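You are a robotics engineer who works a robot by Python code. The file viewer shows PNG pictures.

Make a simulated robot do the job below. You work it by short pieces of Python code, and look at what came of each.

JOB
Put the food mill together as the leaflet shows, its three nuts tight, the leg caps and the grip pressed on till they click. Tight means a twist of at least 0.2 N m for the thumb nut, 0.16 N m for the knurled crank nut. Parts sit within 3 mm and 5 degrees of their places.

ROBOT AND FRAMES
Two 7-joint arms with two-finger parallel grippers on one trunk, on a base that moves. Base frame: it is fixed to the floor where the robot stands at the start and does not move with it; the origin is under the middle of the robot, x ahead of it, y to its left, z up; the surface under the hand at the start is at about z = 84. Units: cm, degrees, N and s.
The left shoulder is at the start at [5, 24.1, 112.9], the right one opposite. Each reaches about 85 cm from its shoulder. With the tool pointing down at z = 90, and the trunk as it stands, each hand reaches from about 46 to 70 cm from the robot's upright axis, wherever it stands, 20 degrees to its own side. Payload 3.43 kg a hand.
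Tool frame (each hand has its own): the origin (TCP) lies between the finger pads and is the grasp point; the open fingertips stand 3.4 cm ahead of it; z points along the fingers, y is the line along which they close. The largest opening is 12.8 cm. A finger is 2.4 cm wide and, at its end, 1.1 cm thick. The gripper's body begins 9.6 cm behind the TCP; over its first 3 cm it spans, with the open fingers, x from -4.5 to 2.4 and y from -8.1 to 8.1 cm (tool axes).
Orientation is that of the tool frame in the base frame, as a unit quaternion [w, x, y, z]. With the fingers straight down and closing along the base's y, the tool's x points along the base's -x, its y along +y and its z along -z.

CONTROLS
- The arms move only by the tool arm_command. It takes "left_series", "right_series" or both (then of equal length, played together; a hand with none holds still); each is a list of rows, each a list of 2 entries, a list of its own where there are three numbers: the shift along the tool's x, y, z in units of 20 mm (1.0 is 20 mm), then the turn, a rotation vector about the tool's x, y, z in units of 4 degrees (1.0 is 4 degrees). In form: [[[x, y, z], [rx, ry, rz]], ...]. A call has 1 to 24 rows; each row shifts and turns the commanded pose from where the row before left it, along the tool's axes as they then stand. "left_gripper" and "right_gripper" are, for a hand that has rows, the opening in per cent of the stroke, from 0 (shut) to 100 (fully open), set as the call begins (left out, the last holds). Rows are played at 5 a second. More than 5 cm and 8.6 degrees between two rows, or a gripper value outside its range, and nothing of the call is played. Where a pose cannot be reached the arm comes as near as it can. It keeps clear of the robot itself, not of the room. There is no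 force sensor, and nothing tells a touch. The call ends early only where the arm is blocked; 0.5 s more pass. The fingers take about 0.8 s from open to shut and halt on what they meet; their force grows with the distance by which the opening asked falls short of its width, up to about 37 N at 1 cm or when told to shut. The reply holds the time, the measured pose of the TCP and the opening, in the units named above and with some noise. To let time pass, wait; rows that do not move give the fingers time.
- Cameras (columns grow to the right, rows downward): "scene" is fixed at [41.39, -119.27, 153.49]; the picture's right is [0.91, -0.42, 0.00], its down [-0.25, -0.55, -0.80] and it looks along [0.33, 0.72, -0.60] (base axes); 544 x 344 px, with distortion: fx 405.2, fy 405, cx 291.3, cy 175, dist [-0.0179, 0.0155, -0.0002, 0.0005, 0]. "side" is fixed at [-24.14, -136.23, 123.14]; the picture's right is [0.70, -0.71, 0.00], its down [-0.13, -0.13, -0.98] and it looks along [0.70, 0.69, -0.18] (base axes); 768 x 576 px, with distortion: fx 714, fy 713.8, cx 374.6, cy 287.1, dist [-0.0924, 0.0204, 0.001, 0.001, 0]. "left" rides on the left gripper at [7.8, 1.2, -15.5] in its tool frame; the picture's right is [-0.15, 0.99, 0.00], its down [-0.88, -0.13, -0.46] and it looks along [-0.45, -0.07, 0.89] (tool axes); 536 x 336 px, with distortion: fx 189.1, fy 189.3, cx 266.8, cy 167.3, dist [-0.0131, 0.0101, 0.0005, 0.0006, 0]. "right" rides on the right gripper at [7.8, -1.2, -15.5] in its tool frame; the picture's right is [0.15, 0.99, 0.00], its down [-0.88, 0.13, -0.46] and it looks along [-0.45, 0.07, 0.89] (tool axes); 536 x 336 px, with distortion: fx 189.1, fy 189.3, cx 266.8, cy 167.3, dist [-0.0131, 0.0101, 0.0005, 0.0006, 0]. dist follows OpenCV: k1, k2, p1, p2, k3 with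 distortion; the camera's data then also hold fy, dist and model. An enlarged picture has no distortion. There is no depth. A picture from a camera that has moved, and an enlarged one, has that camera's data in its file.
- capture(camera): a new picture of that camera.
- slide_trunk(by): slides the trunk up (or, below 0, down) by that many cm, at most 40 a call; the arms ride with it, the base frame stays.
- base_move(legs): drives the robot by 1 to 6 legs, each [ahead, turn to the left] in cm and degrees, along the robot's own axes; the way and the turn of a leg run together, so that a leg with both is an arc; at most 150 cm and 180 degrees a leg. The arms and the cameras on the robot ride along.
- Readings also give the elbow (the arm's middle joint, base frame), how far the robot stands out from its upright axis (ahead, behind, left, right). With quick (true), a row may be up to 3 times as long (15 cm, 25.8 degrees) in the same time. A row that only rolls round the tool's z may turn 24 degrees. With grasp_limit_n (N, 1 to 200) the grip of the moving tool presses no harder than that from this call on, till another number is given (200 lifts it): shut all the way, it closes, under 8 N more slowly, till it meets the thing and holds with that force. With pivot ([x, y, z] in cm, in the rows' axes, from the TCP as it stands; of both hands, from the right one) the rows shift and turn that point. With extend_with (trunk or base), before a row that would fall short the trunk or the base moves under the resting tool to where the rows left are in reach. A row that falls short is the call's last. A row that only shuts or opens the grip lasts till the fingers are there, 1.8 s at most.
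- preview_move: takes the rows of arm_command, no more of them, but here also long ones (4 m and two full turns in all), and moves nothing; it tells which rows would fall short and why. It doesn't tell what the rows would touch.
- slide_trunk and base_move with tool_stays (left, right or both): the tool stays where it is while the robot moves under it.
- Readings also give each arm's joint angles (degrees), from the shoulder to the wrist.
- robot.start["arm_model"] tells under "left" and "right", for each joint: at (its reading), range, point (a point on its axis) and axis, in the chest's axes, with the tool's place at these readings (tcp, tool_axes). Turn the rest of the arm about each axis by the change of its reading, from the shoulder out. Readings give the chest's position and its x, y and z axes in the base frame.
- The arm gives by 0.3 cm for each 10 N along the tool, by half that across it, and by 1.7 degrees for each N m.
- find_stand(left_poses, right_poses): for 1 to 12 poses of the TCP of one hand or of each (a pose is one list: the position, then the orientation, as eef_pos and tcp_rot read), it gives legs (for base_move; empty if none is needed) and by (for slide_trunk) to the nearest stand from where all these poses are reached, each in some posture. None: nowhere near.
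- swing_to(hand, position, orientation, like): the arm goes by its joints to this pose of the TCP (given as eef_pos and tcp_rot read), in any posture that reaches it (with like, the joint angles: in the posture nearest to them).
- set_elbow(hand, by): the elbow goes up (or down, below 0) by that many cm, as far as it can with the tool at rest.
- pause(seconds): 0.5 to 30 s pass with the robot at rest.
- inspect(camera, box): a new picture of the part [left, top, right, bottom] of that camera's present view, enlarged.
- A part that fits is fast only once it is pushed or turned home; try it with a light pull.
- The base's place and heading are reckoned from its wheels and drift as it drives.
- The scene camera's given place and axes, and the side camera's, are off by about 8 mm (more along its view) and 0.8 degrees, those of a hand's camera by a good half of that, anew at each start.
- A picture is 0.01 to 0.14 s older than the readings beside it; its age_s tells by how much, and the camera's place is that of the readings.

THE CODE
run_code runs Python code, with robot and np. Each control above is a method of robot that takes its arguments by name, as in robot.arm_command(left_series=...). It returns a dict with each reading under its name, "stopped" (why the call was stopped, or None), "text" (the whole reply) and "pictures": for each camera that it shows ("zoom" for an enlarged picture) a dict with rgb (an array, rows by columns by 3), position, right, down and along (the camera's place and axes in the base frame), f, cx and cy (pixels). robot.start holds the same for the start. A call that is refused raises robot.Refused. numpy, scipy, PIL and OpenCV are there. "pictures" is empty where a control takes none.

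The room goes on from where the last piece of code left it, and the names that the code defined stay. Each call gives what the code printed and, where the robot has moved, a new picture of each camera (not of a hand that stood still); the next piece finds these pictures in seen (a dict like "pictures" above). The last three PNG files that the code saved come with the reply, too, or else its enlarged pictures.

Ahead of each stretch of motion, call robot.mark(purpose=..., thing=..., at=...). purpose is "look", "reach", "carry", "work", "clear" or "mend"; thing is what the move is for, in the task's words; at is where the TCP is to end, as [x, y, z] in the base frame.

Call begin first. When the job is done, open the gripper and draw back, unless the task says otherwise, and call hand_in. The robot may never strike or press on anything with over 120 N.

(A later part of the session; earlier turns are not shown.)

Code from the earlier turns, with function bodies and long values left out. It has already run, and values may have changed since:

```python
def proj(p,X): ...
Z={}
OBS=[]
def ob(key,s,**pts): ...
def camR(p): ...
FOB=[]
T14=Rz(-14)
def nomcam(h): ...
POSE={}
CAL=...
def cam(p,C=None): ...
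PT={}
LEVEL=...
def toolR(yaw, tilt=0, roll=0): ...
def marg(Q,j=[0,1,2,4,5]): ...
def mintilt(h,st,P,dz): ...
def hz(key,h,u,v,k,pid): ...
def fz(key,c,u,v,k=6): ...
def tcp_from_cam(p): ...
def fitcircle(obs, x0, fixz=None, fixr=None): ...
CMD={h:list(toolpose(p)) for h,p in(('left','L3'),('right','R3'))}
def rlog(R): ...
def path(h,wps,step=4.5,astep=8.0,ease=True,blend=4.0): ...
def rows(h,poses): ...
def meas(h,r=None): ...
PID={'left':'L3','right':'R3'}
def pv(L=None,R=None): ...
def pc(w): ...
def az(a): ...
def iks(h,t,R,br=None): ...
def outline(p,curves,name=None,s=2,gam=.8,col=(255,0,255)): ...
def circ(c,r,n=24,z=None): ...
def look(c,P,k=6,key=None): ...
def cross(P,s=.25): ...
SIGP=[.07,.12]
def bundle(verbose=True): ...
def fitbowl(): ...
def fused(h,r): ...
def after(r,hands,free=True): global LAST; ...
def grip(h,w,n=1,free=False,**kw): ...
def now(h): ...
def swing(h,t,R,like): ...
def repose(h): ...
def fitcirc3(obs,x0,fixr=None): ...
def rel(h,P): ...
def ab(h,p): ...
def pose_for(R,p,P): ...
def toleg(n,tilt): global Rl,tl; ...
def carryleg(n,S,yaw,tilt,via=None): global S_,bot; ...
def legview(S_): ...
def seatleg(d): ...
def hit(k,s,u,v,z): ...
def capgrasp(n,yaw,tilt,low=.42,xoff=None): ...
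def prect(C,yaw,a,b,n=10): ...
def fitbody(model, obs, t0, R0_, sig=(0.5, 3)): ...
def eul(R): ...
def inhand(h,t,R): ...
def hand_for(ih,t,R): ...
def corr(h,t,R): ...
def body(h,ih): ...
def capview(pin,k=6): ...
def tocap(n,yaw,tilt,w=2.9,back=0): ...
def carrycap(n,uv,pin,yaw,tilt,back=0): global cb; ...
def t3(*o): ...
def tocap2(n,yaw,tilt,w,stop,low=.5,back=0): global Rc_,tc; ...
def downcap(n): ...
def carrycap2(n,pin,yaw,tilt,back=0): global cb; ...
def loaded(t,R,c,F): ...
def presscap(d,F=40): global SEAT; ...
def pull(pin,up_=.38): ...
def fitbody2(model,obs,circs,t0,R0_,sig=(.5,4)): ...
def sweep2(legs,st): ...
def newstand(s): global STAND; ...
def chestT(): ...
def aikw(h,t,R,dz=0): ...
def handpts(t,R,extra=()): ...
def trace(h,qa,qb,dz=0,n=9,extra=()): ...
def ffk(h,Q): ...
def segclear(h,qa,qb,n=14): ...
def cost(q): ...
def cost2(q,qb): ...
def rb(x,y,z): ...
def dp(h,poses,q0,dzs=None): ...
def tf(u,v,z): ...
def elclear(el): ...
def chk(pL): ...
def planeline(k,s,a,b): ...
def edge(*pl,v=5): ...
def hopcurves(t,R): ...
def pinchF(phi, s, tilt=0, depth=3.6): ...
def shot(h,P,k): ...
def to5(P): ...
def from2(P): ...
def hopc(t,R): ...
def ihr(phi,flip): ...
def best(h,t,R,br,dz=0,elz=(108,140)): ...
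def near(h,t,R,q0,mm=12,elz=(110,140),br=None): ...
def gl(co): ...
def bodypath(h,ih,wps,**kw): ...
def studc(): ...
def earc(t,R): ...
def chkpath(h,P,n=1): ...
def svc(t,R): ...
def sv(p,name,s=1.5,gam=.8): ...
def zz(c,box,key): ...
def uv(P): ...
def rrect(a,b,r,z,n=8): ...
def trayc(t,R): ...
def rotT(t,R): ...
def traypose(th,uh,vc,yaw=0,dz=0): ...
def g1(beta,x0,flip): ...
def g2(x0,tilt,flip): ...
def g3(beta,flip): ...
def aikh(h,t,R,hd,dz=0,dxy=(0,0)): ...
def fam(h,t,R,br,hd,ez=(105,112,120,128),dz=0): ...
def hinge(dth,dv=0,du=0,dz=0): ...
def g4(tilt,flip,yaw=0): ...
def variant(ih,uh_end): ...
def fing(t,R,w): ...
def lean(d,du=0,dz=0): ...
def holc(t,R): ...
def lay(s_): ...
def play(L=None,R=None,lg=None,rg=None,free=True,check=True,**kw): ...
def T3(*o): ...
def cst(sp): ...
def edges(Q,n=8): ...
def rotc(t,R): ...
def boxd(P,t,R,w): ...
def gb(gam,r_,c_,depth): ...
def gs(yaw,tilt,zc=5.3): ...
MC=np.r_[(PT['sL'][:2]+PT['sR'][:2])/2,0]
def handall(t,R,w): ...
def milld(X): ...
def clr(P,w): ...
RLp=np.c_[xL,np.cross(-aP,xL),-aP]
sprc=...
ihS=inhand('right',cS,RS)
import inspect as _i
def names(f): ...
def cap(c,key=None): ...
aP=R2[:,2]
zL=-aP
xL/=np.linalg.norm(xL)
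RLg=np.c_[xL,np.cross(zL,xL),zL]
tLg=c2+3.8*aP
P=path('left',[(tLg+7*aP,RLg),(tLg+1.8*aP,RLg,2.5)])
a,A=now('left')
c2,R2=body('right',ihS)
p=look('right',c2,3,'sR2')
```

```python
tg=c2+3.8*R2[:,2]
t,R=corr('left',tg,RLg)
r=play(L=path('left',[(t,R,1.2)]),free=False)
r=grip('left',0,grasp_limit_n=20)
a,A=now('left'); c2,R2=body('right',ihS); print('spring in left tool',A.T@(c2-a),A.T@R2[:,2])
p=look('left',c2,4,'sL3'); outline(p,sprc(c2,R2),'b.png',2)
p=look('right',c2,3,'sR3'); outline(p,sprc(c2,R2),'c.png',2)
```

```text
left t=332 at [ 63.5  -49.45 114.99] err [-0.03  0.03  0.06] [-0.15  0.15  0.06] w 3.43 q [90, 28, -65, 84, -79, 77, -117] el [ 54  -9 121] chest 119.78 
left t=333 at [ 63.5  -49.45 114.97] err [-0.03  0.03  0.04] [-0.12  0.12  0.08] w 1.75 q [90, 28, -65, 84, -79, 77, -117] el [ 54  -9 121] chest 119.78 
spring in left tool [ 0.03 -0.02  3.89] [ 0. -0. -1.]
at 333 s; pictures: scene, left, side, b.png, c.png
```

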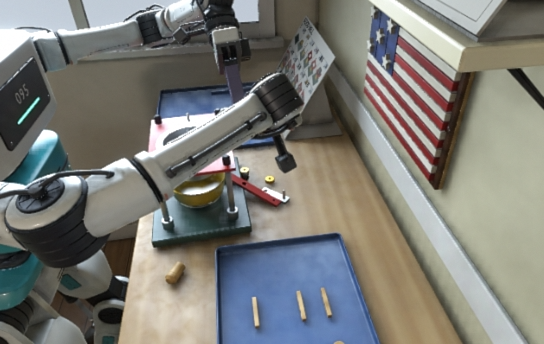

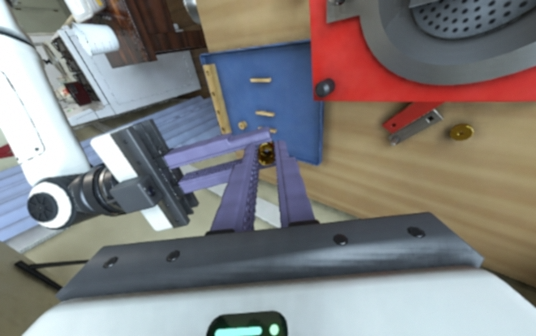

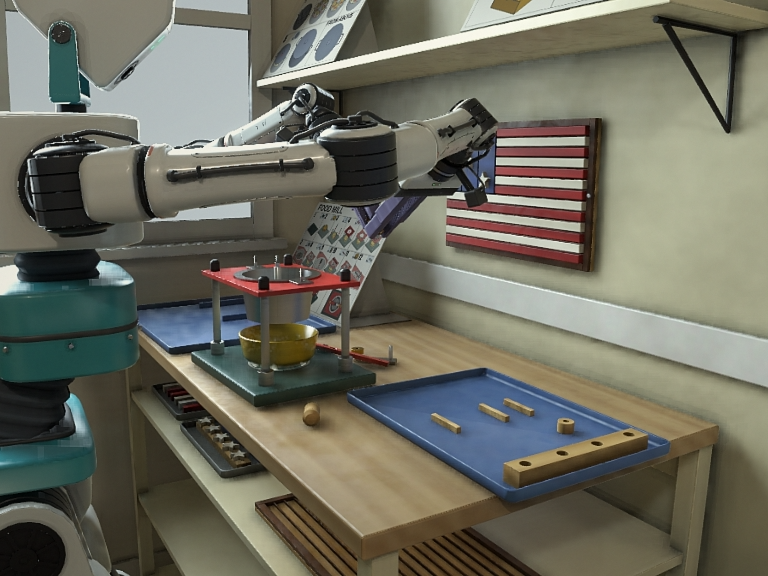

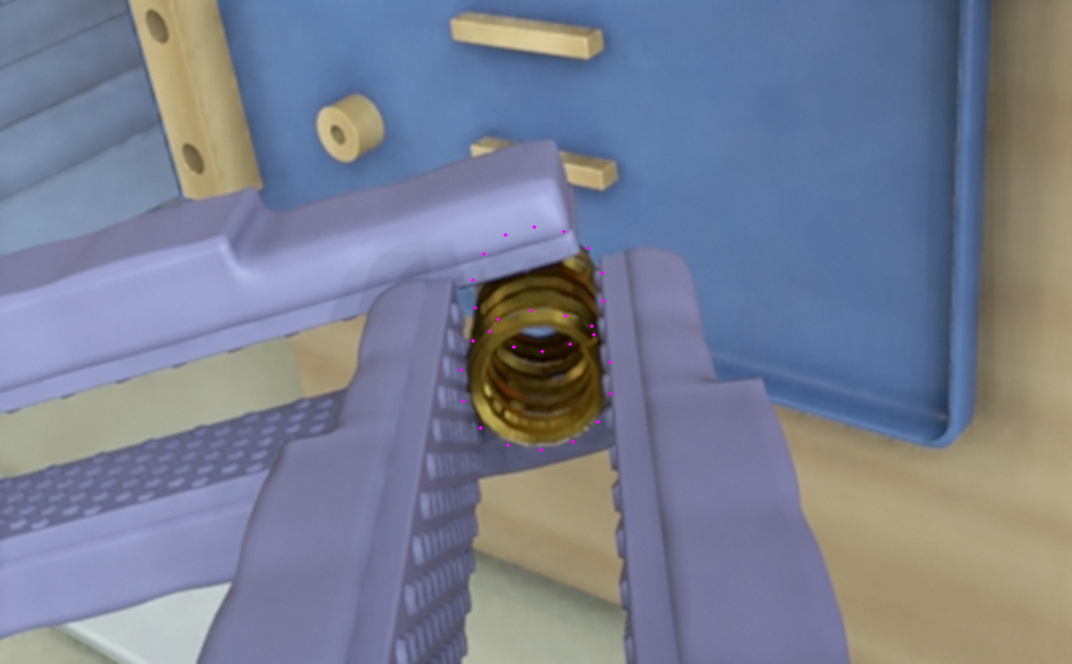

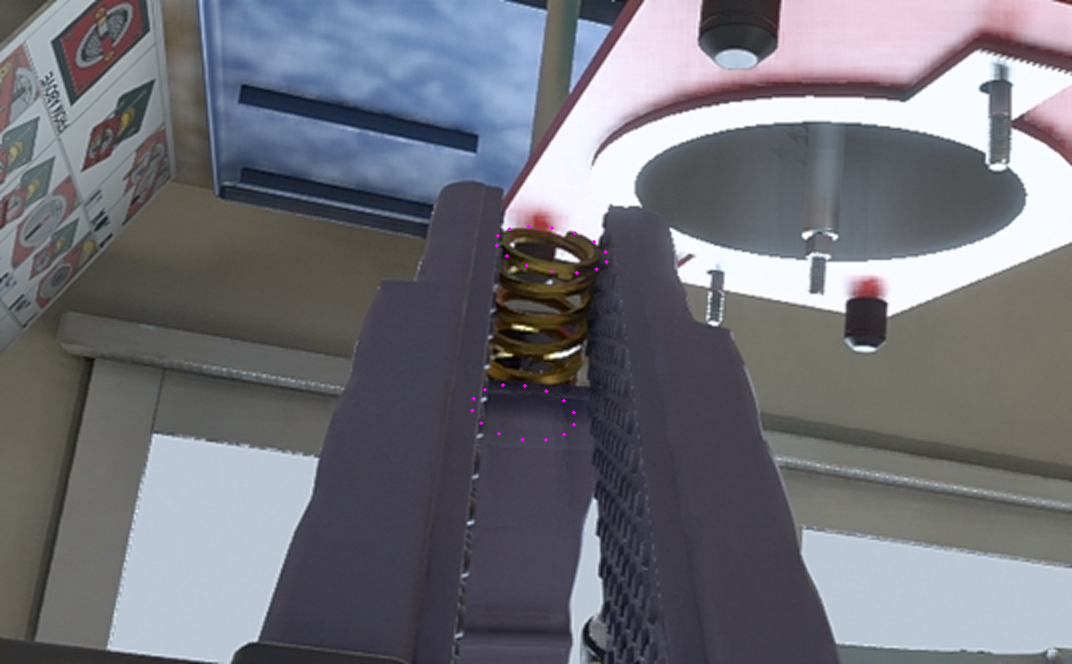

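```python
am=robot.start['arm_model']['left']
try:
    print([ (j['range']) for j in am['joints']])
except Exception as e: print(am)
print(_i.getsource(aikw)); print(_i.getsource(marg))
print('T14 yaw',np.degrees(np.arctan2(T14[1,0],T14[0,0])))
bundle()
print('shT',PT.get('shT'),uv(PT['shT']) if 'shT' in PT else None, uv(PT['sL']),uv(PT['sR']),uv(PT['svh2']))
for nm,t in (('spring',np.r_[MC[:2],104.7]),('barpick',tf(79,-26,88)),('barplace R',tf(61.8,-29,106)),('barplace L',tf(61.2,-15,106)),('nut1',tf(80.5,-18,87.7))):
    print(nm)
    for yaw in (-150,-104,-60,-14,30,76,125,166):
        print('  ',yaw,best('left',t,toolR(yaw),1))
```

```text
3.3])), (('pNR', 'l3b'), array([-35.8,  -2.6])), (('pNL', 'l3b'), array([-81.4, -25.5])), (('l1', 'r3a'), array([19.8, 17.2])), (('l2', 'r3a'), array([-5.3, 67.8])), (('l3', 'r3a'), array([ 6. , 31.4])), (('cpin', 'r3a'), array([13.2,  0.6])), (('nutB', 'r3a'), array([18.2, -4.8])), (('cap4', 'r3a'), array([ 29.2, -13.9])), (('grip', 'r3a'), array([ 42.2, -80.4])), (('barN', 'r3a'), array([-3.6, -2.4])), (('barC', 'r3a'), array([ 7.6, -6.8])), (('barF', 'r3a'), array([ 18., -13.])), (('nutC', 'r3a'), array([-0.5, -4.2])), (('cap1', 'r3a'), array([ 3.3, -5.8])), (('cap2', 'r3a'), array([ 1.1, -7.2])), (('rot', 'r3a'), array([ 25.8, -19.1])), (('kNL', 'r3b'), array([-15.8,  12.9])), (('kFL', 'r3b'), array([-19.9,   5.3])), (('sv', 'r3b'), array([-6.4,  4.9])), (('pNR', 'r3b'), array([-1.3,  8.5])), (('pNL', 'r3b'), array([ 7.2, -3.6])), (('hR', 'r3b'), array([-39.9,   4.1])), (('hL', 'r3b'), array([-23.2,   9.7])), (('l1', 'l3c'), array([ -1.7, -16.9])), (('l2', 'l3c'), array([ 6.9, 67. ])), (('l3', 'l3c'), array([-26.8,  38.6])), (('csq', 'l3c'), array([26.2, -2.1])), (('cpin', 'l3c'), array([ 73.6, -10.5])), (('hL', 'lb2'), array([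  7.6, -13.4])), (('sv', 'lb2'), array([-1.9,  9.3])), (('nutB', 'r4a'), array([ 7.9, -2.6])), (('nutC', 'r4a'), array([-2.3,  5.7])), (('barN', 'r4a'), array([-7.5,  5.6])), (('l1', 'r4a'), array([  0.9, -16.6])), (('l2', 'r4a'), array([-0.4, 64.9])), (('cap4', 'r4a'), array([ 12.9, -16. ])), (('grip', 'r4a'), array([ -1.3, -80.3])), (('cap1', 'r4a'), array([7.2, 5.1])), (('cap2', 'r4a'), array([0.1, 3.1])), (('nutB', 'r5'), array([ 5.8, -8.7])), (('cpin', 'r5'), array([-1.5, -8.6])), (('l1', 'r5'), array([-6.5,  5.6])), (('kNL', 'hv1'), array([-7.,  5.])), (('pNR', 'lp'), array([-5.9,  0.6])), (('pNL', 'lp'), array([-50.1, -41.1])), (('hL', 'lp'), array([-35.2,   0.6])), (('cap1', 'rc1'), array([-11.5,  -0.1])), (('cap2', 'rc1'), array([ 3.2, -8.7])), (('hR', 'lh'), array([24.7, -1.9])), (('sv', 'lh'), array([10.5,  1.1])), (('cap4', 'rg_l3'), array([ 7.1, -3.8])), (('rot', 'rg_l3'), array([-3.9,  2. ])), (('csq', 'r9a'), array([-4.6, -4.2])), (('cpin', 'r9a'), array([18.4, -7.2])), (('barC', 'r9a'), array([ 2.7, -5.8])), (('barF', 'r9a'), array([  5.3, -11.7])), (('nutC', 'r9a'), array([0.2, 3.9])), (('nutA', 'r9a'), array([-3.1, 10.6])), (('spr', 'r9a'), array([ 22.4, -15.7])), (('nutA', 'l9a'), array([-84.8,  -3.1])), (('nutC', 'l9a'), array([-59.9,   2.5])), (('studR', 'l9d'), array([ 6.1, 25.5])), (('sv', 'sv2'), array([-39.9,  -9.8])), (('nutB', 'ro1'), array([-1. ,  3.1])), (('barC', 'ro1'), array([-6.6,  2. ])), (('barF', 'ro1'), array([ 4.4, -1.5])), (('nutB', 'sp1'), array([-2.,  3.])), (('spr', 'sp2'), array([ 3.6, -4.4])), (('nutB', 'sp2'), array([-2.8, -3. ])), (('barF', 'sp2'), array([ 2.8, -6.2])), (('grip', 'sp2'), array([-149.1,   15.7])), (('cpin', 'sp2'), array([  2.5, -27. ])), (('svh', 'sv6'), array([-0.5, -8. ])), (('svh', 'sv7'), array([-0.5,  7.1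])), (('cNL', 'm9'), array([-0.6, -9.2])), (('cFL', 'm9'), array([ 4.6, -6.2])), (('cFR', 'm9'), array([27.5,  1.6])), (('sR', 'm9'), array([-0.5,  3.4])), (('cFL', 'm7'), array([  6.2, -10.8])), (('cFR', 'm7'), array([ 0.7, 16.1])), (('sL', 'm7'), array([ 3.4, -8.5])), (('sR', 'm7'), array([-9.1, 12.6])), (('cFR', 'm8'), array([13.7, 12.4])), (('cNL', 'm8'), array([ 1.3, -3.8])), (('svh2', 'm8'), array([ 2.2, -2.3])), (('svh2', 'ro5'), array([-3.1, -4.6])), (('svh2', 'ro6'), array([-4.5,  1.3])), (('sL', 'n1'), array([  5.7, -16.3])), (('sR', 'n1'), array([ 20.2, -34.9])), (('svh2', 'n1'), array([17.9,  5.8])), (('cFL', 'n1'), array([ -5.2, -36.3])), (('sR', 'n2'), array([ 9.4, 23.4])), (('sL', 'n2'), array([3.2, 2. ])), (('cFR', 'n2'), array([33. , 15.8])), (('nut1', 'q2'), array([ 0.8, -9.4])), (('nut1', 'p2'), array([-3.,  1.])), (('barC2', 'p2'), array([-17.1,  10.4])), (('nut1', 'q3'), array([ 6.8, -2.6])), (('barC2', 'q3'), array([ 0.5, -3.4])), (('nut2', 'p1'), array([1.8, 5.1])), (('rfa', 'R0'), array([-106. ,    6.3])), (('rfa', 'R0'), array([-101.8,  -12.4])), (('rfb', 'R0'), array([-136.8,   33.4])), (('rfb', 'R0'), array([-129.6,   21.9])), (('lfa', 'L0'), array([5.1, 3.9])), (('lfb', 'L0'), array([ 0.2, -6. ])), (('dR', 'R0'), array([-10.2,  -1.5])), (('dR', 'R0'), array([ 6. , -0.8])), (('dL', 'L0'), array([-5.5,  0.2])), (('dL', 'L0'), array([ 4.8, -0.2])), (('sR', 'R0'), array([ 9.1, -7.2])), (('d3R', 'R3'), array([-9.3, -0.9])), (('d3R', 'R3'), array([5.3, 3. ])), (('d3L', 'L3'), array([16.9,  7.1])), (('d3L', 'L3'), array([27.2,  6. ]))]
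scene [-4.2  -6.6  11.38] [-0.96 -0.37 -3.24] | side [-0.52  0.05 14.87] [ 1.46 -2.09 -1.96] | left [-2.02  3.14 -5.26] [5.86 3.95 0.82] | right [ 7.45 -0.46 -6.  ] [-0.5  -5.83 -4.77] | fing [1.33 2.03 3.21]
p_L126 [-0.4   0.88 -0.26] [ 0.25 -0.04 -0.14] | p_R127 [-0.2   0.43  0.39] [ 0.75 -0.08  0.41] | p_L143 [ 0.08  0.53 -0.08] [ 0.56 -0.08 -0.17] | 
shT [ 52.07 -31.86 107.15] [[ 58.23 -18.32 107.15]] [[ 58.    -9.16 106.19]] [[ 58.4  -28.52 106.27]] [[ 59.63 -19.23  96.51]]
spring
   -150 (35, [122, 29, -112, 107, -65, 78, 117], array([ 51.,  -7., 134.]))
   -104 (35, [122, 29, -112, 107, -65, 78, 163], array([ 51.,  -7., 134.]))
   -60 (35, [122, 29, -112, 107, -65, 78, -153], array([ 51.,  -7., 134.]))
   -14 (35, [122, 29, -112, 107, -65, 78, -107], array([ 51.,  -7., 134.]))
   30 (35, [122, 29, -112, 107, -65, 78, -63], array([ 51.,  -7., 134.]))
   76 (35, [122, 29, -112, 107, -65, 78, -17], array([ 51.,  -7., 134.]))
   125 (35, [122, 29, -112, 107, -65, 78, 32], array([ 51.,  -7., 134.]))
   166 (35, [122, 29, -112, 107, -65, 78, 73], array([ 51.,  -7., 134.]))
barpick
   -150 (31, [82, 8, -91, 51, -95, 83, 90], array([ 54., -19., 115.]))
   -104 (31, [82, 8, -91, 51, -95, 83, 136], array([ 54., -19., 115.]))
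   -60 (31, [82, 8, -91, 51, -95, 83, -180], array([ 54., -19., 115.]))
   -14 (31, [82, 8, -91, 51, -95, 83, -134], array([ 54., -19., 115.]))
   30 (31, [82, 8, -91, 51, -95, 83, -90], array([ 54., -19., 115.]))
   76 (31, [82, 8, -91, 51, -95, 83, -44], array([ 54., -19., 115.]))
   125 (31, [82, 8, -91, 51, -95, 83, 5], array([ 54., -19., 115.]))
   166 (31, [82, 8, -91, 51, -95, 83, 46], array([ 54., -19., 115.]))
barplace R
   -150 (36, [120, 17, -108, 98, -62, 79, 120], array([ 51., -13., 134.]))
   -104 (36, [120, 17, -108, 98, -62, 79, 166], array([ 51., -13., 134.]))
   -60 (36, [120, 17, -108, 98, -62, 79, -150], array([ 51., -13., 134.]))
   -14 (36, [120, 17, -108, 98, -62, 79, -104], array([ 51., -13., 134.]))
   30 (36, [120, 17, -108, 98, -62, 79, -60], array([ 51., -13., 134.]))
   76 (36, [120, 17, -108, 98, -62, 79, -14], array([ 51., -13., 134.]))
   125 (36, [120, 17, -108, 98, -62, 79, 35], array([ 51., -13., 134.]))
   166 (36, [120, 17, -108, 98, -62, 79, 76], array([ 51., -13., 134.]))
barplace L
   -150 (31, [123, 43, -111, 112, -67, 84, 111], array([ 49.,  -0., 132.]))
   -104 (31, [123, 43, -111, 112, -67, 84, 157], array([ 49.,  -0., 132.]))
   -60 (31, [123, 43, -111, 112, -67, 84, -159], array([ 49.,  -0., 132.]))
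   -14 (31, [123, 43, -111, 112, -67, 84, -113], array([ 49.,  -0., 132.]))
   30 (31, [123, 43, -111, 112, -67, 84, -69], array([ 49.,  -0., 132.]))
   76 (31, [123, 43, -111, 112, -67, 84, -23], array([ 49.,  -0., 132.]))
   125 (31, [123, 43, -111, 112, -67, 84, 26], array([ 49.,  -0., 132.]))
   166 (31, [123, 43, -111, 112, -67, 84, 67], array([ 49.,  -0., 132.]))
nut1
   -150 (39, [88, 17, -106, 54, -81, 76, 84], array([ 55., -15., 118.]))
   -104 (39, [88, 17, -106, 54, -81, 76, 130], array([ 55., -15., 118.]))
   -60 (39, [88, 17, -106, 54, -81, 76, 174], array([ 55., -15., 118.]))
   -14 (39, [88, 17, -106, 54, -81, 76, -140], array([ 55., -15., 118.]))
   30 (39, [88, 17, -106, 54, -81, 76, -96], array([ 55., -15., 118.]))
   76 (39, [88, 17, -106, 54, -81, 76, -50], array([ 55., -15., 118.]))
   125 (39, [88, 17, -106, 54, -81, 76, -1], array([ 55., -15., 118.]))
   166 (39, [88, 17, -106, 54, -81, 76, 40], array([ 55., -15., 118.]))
at 333 s; pictures: none, as the robot has not moved
```

```python
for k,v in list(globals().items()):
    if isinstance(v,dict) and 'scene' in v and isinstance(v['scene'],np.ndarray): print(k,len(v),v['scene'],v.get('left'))
from collections import Counter
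print(Counter(o[1] for o in OBS))
print([o for o in OBS if o[0]=='shT'])
print(Counter(o[0] for o in OBS))
print(len(FOB),sorted({f[0] for f in FOB}))
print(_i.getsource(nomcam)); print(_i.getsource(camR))
print(am)
```

```text
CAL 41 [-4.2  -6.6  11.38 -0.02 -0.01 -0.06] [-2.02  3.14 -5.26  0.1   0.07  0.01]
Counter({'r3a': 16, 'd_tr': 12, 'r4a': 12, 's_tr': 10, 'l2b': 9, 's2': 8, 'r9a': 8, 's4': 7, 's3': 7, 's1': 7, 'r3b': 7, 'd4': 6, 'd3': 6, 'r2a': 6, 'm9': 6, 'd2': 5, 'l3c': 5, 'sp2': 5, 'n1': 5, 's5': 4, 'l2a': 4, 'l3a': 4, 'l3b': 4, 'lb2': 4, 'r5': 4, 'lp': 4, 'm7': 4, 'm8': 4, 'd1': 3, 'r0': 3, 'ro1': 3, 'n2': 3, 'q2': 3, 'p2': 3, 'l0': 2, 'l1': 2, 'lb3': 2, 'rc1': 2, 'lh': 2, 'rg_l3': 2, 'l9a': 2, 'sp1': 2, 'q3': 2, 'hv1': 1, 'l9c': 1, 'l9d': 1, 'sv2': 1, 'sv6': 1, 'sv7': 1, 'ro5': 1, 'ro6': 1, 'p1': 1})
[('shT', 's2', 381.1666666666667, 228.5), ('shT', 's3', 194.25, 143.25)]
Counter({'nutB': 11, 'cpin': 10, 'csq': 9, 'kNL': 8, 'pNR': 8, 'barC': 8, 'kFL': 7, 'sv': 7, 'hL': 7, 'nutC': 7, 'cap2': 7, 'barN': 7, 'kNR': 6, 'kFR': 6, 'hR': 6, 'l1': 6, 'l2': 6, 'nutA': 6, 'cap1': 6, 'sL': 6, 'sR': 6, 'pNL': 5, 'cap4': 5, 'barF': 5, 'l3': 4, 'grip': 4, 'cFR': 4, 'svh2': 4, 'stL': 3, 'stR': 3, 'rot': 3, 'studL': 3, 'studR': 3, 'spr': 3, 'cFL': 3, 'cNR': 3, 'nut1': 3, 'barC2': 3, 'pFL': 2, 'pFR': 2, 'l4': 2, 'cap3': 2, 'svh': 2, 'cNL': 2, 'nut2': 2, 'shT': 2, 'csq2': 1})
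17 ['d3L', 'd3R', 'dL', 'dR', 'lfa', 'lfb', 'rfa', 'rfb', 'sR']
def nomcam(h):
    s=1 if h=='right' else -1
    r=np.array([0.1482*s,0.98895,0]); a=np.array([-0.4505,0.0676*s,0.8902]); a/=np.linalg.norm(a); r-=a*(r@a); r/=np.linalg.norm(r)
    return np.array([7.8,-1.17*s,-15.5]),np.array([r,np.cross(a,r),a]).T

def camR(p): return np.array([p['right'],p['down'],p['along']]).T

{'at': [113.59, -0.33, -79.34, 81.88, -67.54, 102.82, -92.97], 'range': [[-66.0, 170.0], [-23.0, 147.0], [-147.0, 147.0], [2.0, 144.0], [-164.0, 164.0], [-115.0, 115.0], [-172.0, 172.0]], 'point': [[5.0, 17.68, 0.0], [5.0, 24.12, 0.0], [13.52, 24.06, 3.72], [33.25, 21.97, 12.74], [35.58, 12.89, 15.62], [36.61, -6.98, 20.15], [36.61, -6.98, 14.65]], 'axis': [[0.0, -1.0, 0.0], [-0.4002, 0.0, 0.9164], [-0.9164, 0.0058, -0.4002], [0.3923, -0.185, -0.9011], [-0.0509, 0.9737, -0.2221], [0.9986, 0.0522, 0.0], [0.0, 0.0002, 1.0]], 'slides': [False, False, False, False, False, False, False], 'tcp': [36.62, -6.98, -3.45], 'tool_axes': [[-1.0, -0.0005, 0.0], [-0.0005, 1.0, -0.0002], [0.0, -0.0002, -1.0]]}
at 333 s; pictures: none, as the robot has not moved
```

```python
PTold={'kNL':(53.65,-11.52,88.79),'kFL':(68.83,-11.06,88.78),'kNR':(54.35,-33.13,88.78),'kFR':(69.51,-32.65,88.79),'pFL':(83.26,39.32,86.68),'pNR':(67.42,18.15,86.68),'pFR':(82.64,17.68,86.68),'stL':(75.56,37.94,89.22),'stR':(75.07,19.26,89.24),'sv':(74.65,7.29,86.2),'hL':(56.63,19.55,92.3),'hR':(56.2,0.74,92.31),'l1':(82.4,-66.68,101.67),'l2':(88.62,-66.76,101.67),'nutB':(90.92,-56.61,85.78),'cpin':(84.76,-62.5,87.98),'csq':(82.69,-57.01,85.17),'l3':(94.82,-66.83,101.66),'cap4':(96.2,-61.46,86.46),'l4':(100.94,-66.95,101.66),'nutA':(84.03,-36.47,85.77),'nutC':(82.76,-41.32,85.85),'cap1':(90.4,-38.64,86.44),'cap2':(91.84,-42.65,86.44),'cap3':(103.8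,-41.2,86.44),'barN':(82.42,-48.7,86.16),'barC':(91.81,-48.81,86.19),'pNL':(68.06,39.78,86.68),'grip':(100.18,-63.12,89.12),'barF':(101.25,-48.89,86.16),'rot':(98.85,-57.37,94.85),'studL':(61.25,-12.76,104.83),'studR':(61.83,-31.48,104.83),'spr':(89.76,-63.76,87.74),'svh':(61.5,-22.03,97.1),'cNL':(53.77,-11.23,104.31),'cFL':(68.69,-11.16,104.32),'cNR':(54.37,-33.04,104.3),'cFR':(69.51,-32.65,104.31),'sL':(61.18,-12.75,104.82),'sR':(61.87,-31.46,104.8),'svh2':(61.71,-22.06,97.04),'nut1':(80.52,-18.02,85.39),'barC2':(73.38,-21.11,87.24),'nut2':(74.06,-12.65,85.39)}
PTold={k:tf(*v) for k,v in PTold.items()}
PT.clear(); PT.update({k:v.copy() for k,v in PTold.items()})
for k in dict.fromkeys([o[1] for o in OBS]+[f[0] for f in FOB]):
    z=Z[k]; print(k,z['cam'],z.get('pid'),POSE[z['pid']]['stand'] if 'pid' in z else '',np.round(z['position'],1),round(z['f']),[o[0] for o in OBS if o[1]==k][:9])
print(FOB)
print({k:v for k,v in CAL.items() if k[:2]=='st'})
print(SIGP,LEVEL)
```

```text
s5 side None  [ -24.1 -136.2  123.1] 4263 ['kNL', 'kFL', 'kNR', 'kFR']
d4 side None  [ -24.1 -136.2  123.1] 2682 ['kNL', 'kFL', 'kNR', 'kFR', 'studL', 'studR']
s4 right R161 6 [ 63.1 -71.5 116.8] 932 ['pNL', 'pFL', 'pNR', 'pFR', 'stL', 'stR', 'sv']
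d3 side None  [ -24.1 -136.2  123.1] 4241 ['pFL', 'pNR', 'pFR', 'stL', 'stR', 'sv']
s3 left L158 6 [ 59.  -18.7 128.4] 649 ['hL', 'hR', 'pNR', 'pNL', 'shT', 'sL', 'sR']
d2 side None  [ -24.1 -136.2  123.1] 4183 ['hL', 'hR', 'pNR', 'stL', 'kNL']
s2 side None  [ -24.1 -136.2  123.1] 4250 ['l1', 'l2', 'nutB', 'cpin', 'csq', 'shT', 'sL', 'sR']
s1 right R160 6 [ 73.1 -61.1 103. ] 746 ['l2', 'l3', 'nutB', 'cap4', 'grip', 'studL', 'studR']
d1 side None  [ -24.1 -136.2  123.1] 4183 ['nutB', 'cpin', 'cap4']
s_tr scene None  [  41.4 -119.3  153.5] 905 ['l4', 'nutA', 'nutC', 'cap1', 'cap2', 'cap3', 'barN', 'barC', 'barF']
d_tr side None  [ -24.1 -136.2  123.1] 2068 ['l1', 'l2', 'l3', 'l4', 'nutA', 'nutC', 'cap1', 'cap2', 'cap3']
r0 right R0 0 [ 24.6 -44.7 131.2] 653 ['kNR', 'kFR', 'kFL']
l0 left L0 0 [ 28.8  -6.  124.9] 558 ['kNR', 'kFL']
l1 left L0 0 [ 28.8  -6.  124.9] 559 ['hR', 'hL']
l2a left L2 1 [ 37.9 -47.8 132. ] 558 ['kNR', 'kNL', 'kFR', 'kFL']
l2b left L2 1 [ 37.9 -47.8 132. ] 746 ['nutA', 'nutC', 'nutB', 'barN', 'barC', 'csq', 'cpin', 'cap1', 'cap2']
r2a right R2 1 [ 23.  -84.  138.2] 1120 ['nutB', 'barN', 'barC', 'csq', 'cpin', 'cap2']
l3a left L3 2 [ 41.1 -37.5 132. ] 558 ['kNR', 'kNL', 'kFR', 'kFL']
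l3b left L3 2 [ 41.1 -37.5 132. ] 559 ['hR', 'hL', 'pNR', 'pNL']
r3a right R3 2 [ 40.2 -76.8 138.2] 708 ['l1', 'l2', 'l3', 'cpin', 'csq', 'nutB', 'cap4', 'grip', 'barN']
r3b right R3 2 [ 40.2 -76.8 138.2] 522 ['kNL', 'kFL', 'sv', 'pNR', 'pNL', 'hR', 'hL']
l3c left L3 2 [ 41.1 -37.5 132. ] 744 ['l1', 'l2', 'l3', 'csq', 'cpin']
lb2 left L4 2 [ 47.6  20.5 110.7] 558 ['hL', 'pNR', 'sv', 'stR']
lb3 left L9 2 [ 46.5 -25.  108.9] 354 ['kNL', 'kFR']
r4a right R8 2 [ 53.5 -82.1 124.8] 484 ['nutB', 'nutC', 'barN', 'barC', 'csq', 'cpin', 'l1', 'l2', 'cap4']
r5 right R13 2 [ 54.5 -82.5 112.9] 559 ['nutB', 'csq', 'cpin', 'l1']
hv1 right R15 2 [ 39.8 -26.2 117.9] 1118 ['kNL']
lp left L34 2 [ 52.3  -2.5 125.6] 484 ['pNR', 'pNL', 'hL', 'sv']
rc1 right R35 2 [ 68.9 -60.  103.3] 746 ['cap1', 'cap2']
lh left L42 2 [ 44.9  -8.7 113.4] 316 ['hR', 'sv']
rg_l3 right R23 2 [ 63.8 -84.6 111.1] 559 ['cap4', 'rot']
r9a right R104 5 [ 53.5 -66.8 125.7] 446 ['csq', 'cpin', 'barN', 'barC', 'barF', 'nutC', 'nutA', 'spr']
l9a left L103 5 [ 44.5 -12.7 121.8] 1118 ['nutA', 'nutC']
l9c left L103 5 [ 44.5 -12.7 121.8] 1118 ['studL']
l9d left L103 5 [ 44.5 -12.7 121.8] 1115 ['studR']
sv2 left L116 5 [ 63.5  -8.1 107.3] 409 ['sv']
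ro1 right R116 5 [ 66.3 -77.2 110.9] 372 ['nutB', 'barC', 'barF']
sp1 right R116 5 [ 66.3 -77.2 110.9] 741 ['spr', 'nutB']
sp2 side None  [ -24.1 -136.2  123.1] 4172 ['spr', 'nutB', 'barF', 'grip', 'cpin']
sv6 left L121 5 [ 46.1 -30.3 113.4] 465 ['svh']
sv7 left L122 5 [ 45.6 -15.7 126.6] 930 ['svh']
m9 side None  [ -24.1 -136.2  123.1] 2399 ['cNL', 'cFL', 'cNR', 'cFR', 'sL', 'sR']
m7 scene None  [  41.4 -119.3  153.5] 697 ['cFL', 'cFR', 'sL', 'sR']
m8 right R125 5 [ 50.9 -61.2 127.8] 186 ['cFR', 'cNR', 'cNL', 'svh2']
ro5 left L122 5 [ 45.9 -15.7 126.6] 744 ['svh2']
ro6 right R124 5 [ 52.6 -50.  118.3] 465 ['svh2']
n1 left L126 6 [ 50.3 -29.9 126.5] 353 ['sL', 'sR', 'svh2', 'cNR', 'cFL']
n2 right R127 6 [ 37.8 -73.9 127.8] 559 ['sR', 'sL', 'cFR']
q2 left L143 6 [ 63.2 -31.3 123.7] 926 ['nut1', 'barC2', 'csq2']
p2 scene None  [  41.4 -119.3  153.5] 2023 ['nut1', 'barC2', 'nut2']
q3 side None  [ -24.1 -136.2  123.1] 4267 ['nut1', 'barC2']
p1 left L143 6 [ 63.2 -31.3 123.7] 186 ['nut2']
rfa right R0 0 [ 24.6 -44.7 131.2] 1118 []
rfb right R0 0 [ 24.6 -44.7 131.2] 1120 []
lfa left L0 0 [ 28.8  -6.  124.9] 1118 []
lfb left L0 0 [ 28.8  -6.  124.9] 1118 []
dR side None  [ -24.1 -136.2  123.1] 4169 []
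dL side None  [ -24.1 -136.2  123.1] 4081 []
sR scene None  [  41.4 -119.3  153.5] 1404 []
d3R side None  [ -24.1 -136.2  123.1] 4237 []
d3L side None  [ -24.1 -136.2  123.1] 4219 []
[('rfa', 'R0', 1, -1, 269.0, 66.0), ('rfa', 'R0', -1, -1, 268.0, 192.0), ('rfb', 'R0', 1, 1, 256.0, 89.0), ('rfb', 'R0', -1, 1, 219.0, 201.0), ('lfa', 'L0', 1, -1, 262.0, 85.0), ('lfa', 'L0', -1, -1, 300.0, 199.0), ('lfb', 'L0', 1, 1, 231.0, 70.0), ('lfb', 'L0', -1, 1, 231.0, 193.0), ('dR', 'R0', 1, 1, 200.5, 491.1666666666667), ('dR', 'R0', -1, 1, 281.1666666666667, 485.8333333333333), ('dL', 'L0', 1, 1, 267.1666666666667, 469.1666666666667), ('dL', 'L0', -1, 1, 336.5, 464.5), ('sR', 'R0', -1, 1, 284.25, 179.25), ('d3R', 'R3', 1, 1, 91.0, 330.0), ('d3R', 'R3', -1, 1, 156.0, 328.0), ('d3L', 'L3', 1, 1, 218.0, 384.0), ('d3L', 'L3', -1, 1, 282.0, 381.0)]
{'st0': array([-0.65, -0.17,  0.04]), 'st1': array([-0.11,  1.36,  0.06]), 'st3': array([0., 0., 0.]), 'st4': array([0., 0., 0.]), 'st5': array([0.62, 3.79, 0.02]), 'st2': array([0.42, 4.27, 0.01]), 'st6': array([0., 0., 0.])}
[0.07, 0.12] [['kNL', 'kFL', 'kNR', 'kFR'], ['l1', 'l2', 'l3', 'l4'], ['pNL', 'pFL', 'pNR', 'pFR'], ['hL', 'hR'], ['cap1', 'cap2', 'cap3', 'cap4'], ['nutA', 'nutB'], ['cNL', 'cFL', 'cNR', 'cFR'], ['sL', 'sR']]
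at 333 s; pictures: none, as the robot has not moved
```

```python
OBS_all=list(OBS)
OBS[:]=[o for o in OBS if not (o[1] in('s1','s2','s3','s4') and o[0] not in('shT','sL','sR'))]
from scipy.optimize import least_squares
for k in CAL:
    if k[:2]!='st': CAL[k]=np.zeros(6) if k!='fing' else np.array([1.2,.15,3.4])
# cameras and stands with the old landmarks held fixed
ks=['scene','side','left','right','st0','st1','st2','st5']
oo=[o for o in OBS if o[0] in PTold]
def unpack(x):
    C=dict(CAL); i=0
    for k in ks: n=len(CAL[k]); C[k]=x[i:i+n]; i+=n
    return C
grp={}
for o in oo: grp.setdefault(o[1],[]).append(o)
def f(x):
    C=unpack(x); out=[(proj(cam(k,C),[PTold[o[0]] for o in g])-np.array([o[2:] for o in g])).ravel() for k,g in grp.items()]
    return np.concatenate(out)
s=least_squares(f,np.concatenate([CAL[k] for k in ks]),loss='cauchy',f_scale=3.,x_scale='jac')
s=least_squares(f,s.x,loss='cauchy',f_scale=1.,x_scale='jac')
C=unpack(s.x)
for k in ks: print(k,C[k][:3].round(2) if len(C[k])==6 else C[k].round(4),np.degrees(C[k][3:]).round(2))
for k,g in grp.items():
    e=proj(cam(k,C),[PTold[o[0]] for o in g])-np.array([o[2:] for o in g]); print(k,np.abs(e).max().round(1),end='; ')
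```

```text
scene [ 0.99 -0.46 -0.02] [-0.24  0.09  0.2 ]
side [ 0.76 -0.27  0.76] [ 0.02  0.27 -0.45]
left [ 0.15 -0.05  0.45] [ 0.13 -0.29 -0.26]
right [ 0.05 -0.18  0.16] [-0.4   0.22 -0.66]
st0 [ 0.26 -0.6   0.  ] []
st1 [0.49 0.3  0.  ] []
st2 [0.25 0.12 0.  ] []
st5 [ 0.17  0.27 -0.01] []
s5 937.6; d4 0.5; d3 0.4; d2 0.4; d1 0.8; s_tr 1.5; d_tr 0.9; r0 0.8; l0 1.1; l1 0.6; l2a 1.0; l2b 1.2; r2a 1.8; l3a 1.1; l3b 1.4; r3a 1.9; r3b 0.5; l3c 1.3; lb2 0.9; lb3 1.8; r4a 1.8; r5 0.8; hv1 1.9; lp 0.7; rc1 4.2; lh 0.7; rg_l3 2.0; r9a 0.8; l9a 2.6; l9c 2.1; l9d 1.9; sv2 0.6; ro1 1.2; sp1 0.3; sp2 1.1; sv6 1.9; sv7 0.2; m9 0.9; m7 0.4; m8 1.4; ro5 0.5; ro6 0.7; n1 1.7; n2 1.0; q2 1.0; p2 0.5; q3 0.1; p1 0.3; s2 1.5; s3 3.9;
at 333 s; pictures: none, as the robot has not moved
```

```python
OBS[:]=[o for o in OBS if o[1]!='s5']
for k in ks: CAL[k]=C[k].copy()
import copy
bundle()
CALbak=copy.deepcopy(CAL); PTbak=copy.deepcopy(PT)
for k in ['sL','sR','svh2','cNL','cFL','cNR','cFR','nut1','nut2','barC2','kNL','barC']: print(k,uv(PT[k]),(PT[k]-PTold[k]).round(2))
print('shT',uv(PT['shT']))
c2,R2=body('right',ihS)
a,A=now('left'); print('spring in left tool',A.T@(c2-a),A.T@R2[:,2])
outline(Z['sL3'],sprc(c2,R2),'b.png',2)
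```

```text
it 2 rms 0.5 big []
scene [ 1.06 -0.6  -0.01] [-0.33  0.07  0.21] | side [ 0.78 -0.29  0.73] [-0.    0.28 -0.44] | left [ 0.12 -0.07  0.47] [ 0.05 -0.26 -0.12] | right [-0.01 -0.22  0.19] [-0.43  0.24 -0.54] | fing [1.17 0.09 3.42]
p_R127 [-0.01  0.01 -0.01] [-0.05  0.03  0.  ] | p_L143 [-0.01  0.02 -0.01] [ 0.03  0.01 -0.01] | p_L158 [-0.05 -0.02 -0.02] [0.03 0.01 0.04] | 
sL [[ 61.25 -12.69 104.76]] [ 0.08  0.04 -0.06]
sR [[ 61.88 -31.44 104.76]] [ 0.01  0.01 -0.04]
svh2 [[ 61.75 -22.04  97.02]] [ 0.04  0.01 -0.02]
cNL [[ 53.8  -11.22 104.29]] [ 0.03  0.   -0.02]
cFL [[ 68.74 -11.14 104.29]] [ 0.05  0.01 -0.03]
cNR [[ 54.41 -33.02 104.28]] [ 0.04  0.01 -0.02]
cFR [[ 69.55 -32.64 104.29]] [ 0.04  0.   -0.02]
nut1 [[ 80.56 -18.01  85.34]] [ 0.04 -0.   -0.05]
nut2 [[ 74.1  -12.64  85.34]] [ 0.04 -0.   -0.05]
barC2 [[ 73.42 -21.1   87.2 ]] [ 0.04 -0.   -0.04]
kNL [[ 53.67 -11.53  88.76]] [ 0.01 -0.02 -0.03]
barC [[ 91.87 -48.8   86.15]] [ 0.06 -0.   -0.04]
shT [[ 61.61 -22.09 105.85]]
spring in left tool [ 0.03 -0.02  3.89] [ 0. -0. -1.]
at 333 s; pictures: b.png
```

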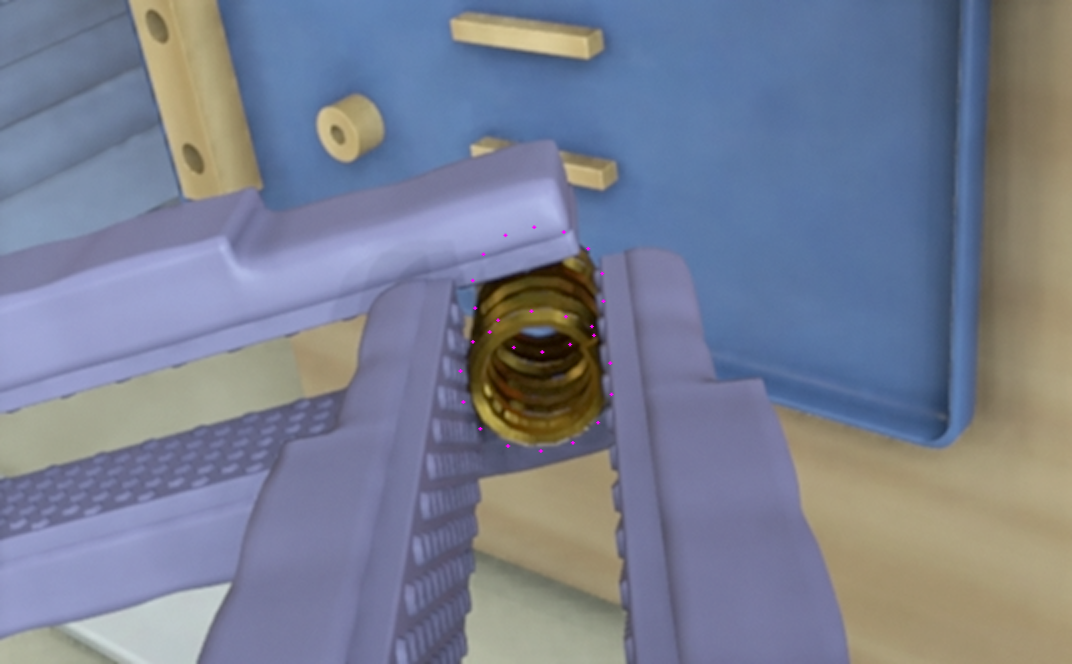

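```python
ihS2=inhand('left',c2,R2)
SH=PT['shT'].copy()
Rv=toolR(76)
th=np.r_[SH[:2],105.85+.6+1.65]-Rv@ihS2[0]
aL,AL=CMD['left']; aR,AR=CMD['right']
PL=path('left',[(aL+3.5*aP,AL,2.5),(th+[0,0,4],Rv),(th,Rv,2.5)])
PR=path('right',[(aR-8*AR[:,2],AR)])
chkpath('left',PL,3); clr(PL,1.8); print(len(PL),len(PR))
pv(L=PL,R=PR)
robot.mark(purpose='clear',thing='spring',at=PR[-1][0].tolist())
r=grip('right',4.0,grasp_limit_n=200)
print('left w',r['left_gripper_width'])
robot.mark(purpose='carry',thing='spring',at=th.tolist())
r=play(L=PL,R=PR)
c2,R2=body('left',ihS2); print(c2-SH,R2[:,2])
shc=[circ(SH,.3,10,105.85),circ(SH,.6,14,103.9)]
outline(look('left',c2,4,'k_a1'),sprc(c2,R2)+shc,'a.png',2)
outline(look('right',c2-[0,0,2],5,'k_a2'),sprc(c2,R2)+shc,'b.png',2)
outline(look('side',c2-[0,0,2],8,'k_a3'),sprc(c2,R2)+shc,'c.png',1.4)
```

```text
[ 63.6 -48.6 116. ] low 108.5 ([92, 29, -66, 84, -77, 78, -118], array([ 55.,  -8., 122.]))
[ 61.6 -44.8 117.3] low 110.3 ([95, 32, -64, 93, -82, 86, -90], array([ 54.,  -7., 123.]))
[ 59.3 -42.1 116.8] low 110.8 ([100, 32, -68, 98, -82, 94, -62], array([ 54.,  -7., 125.]))
[ 57.  -39.3 116.4] low 111.6 ([100, 28, -66, 99, -82, 106, -37], array([ 54.,  -8., 126.]))
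[ 54.6 -36.6 115.5] low 111.9 ([107, 29, -76, 98, -72, 108, -15], array([ 53.,  -8., 129.]))
[ 54.4 -36.3 112. ] low 108.6 ([103, 30, -77, 101, -74, 106, -11], array([ 54.,  -8., 127.]))
mill gap [7.8, 9.2, 9.2, 9.2, 9.4, 9.8, 10.0, 9.9, 9.9, 10.0, 10.2, 10.2, 9.6, 7.3, 6.2] low 108.6
15 3
15 rows: every row is in reach
right t=334 at [ 63.05 -54.57 112.79] err [-0.07 -0.04 -0.01] [-0.13  0.16 -0.03] w 4.0 q [95, 27, -83, 61, 136, -82, -68] el [ 33 -79 123] chest 119.78 
left w 1.74
left t=338 at [ 54.38 -36.36 112.03] err [-0.04 -0.06  0.04] [-0.01 -0.03 -0.14] w 1.74 q [113, 31, -90, 102, -68, 98, -14] el [ 52  -7 131] chest 119.77 
right t=338 at [ 62.69 -60.78 117.89] err [-0.   -0.14 -0.05] [-0.13  0.15 -0.03] w 4.0 q [100, 28, -82, 49, 137, -94, -72] el [ 32 -79 125] chest 119.77 
[-0.04 -0.06  2.29] [ 0. -0.  1.]
at 338 s; pictures: scene, right, left, side, a.png, b.png, c.png
```

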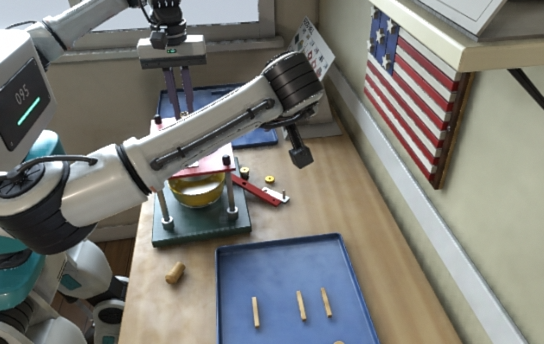

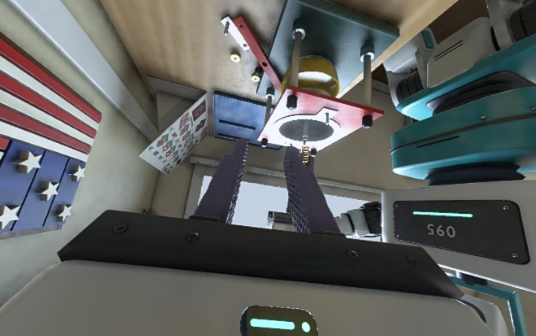

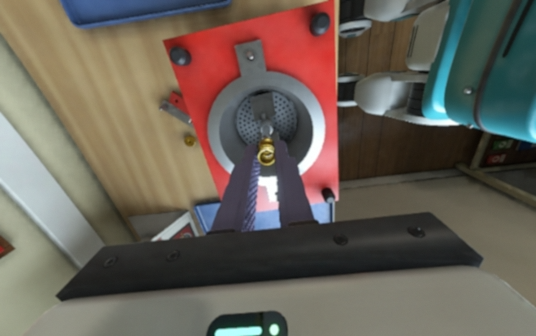

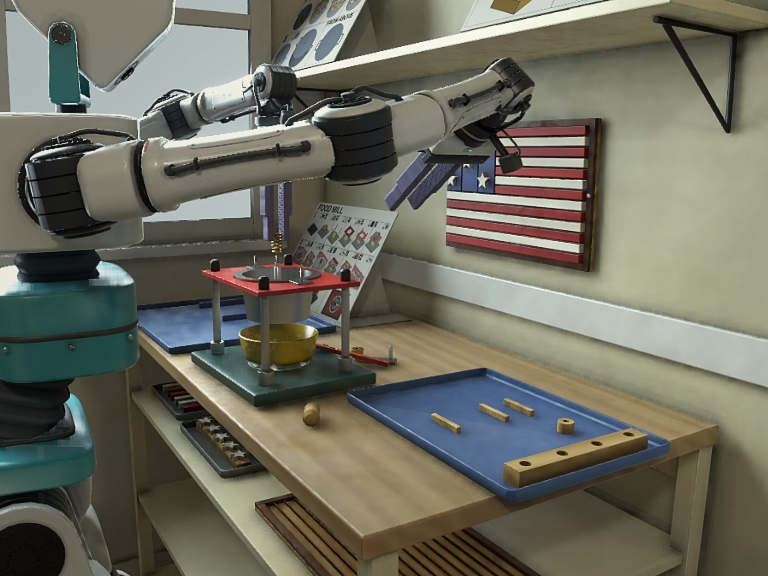

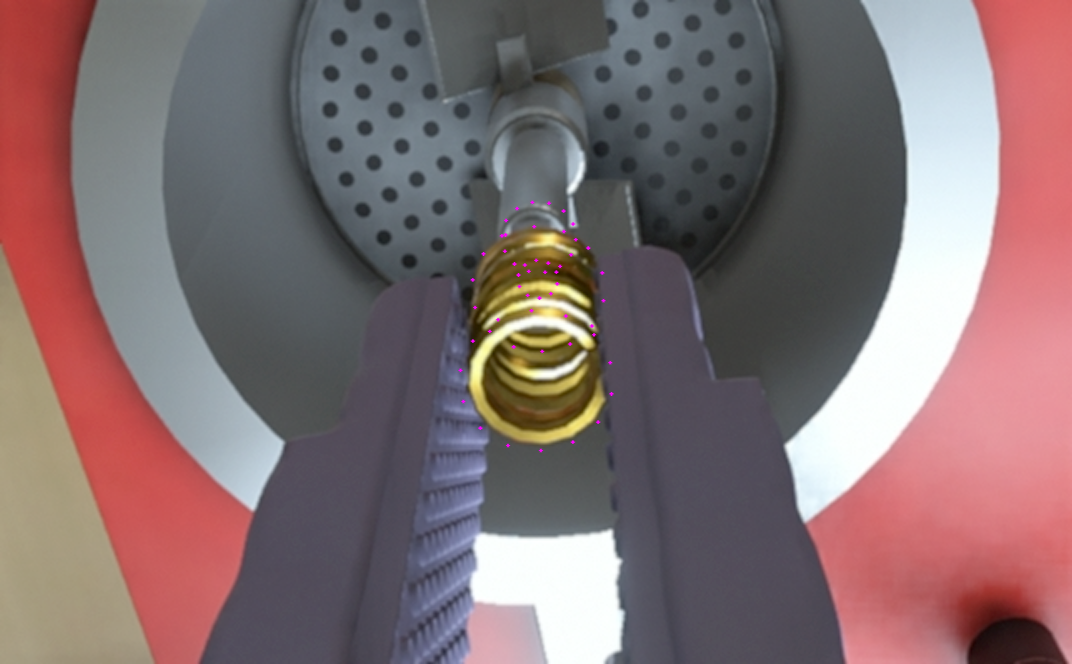

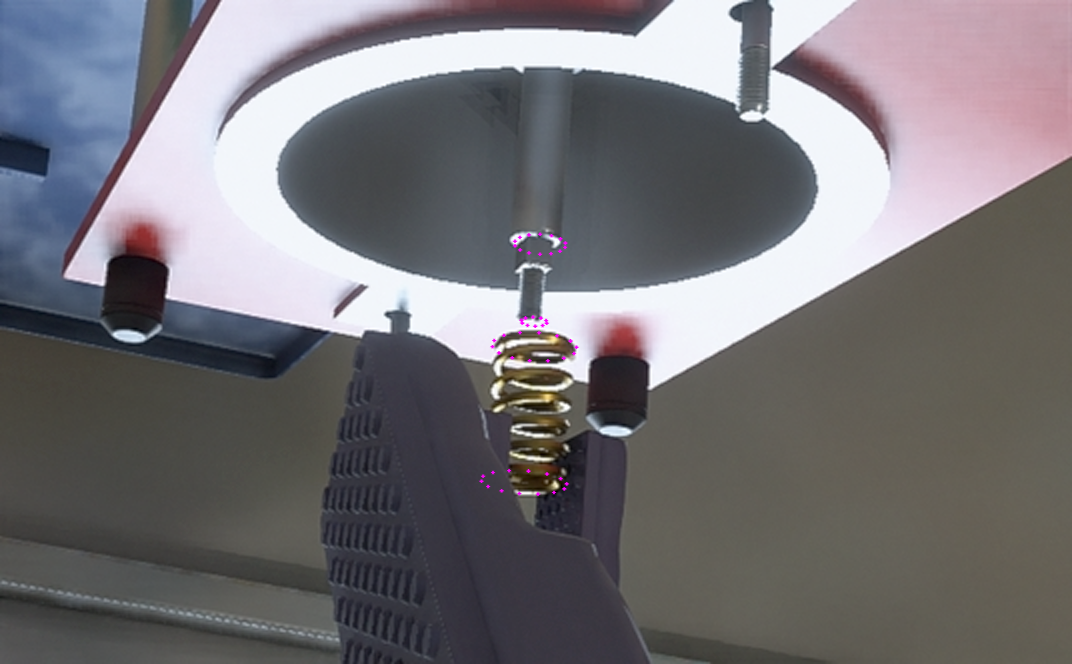

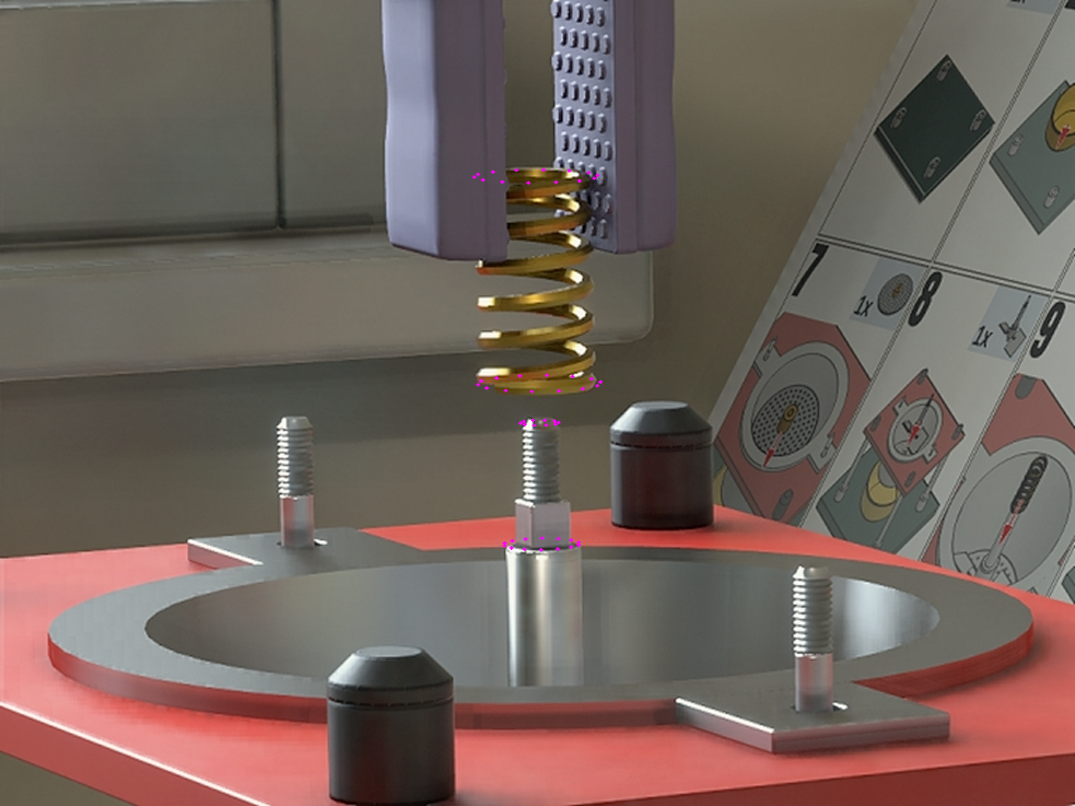

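```python
robot.mark(purpose='carry',thing='spring',at=[float(SH[0]),float(SH[1]),104.8])
t0,R0_=CMD['left']; d=np.array([.07,0,0]); zb=c2[2]-1.65
r=play(L=path('left',[(t0+d+[0,0,105.2-zb],R0_,1.0),(t0+d+[0,0,103.1-zb],R0_,.8)],blend=0),free=False)
c2,R2=body('left',ihS2); print(c2-SH,R2[:,2])
outline(look('left',c2,4,'k_a4'),sprc(c2,R2)+shc,'a.png',2)
outline(look('side',c2,8,'k_a5'),sprc(c2,R2)+shc,'c.png',1.4)
```

```text
left t=339 at [ 54.52 -36.4  108.67] err [ 0.04 -0.07  0.06] [ 0.   -0.01 -0.23] w 1.74 q [110, 32, -91, 104, -71, 95, -14] el [ 53  -7 129] chest 119.77 
[ 0.1  -0.09 -1.07] [ 0. -0.  1.]
at 339 s; pictures: scene, left, side, a.png, c.png
```

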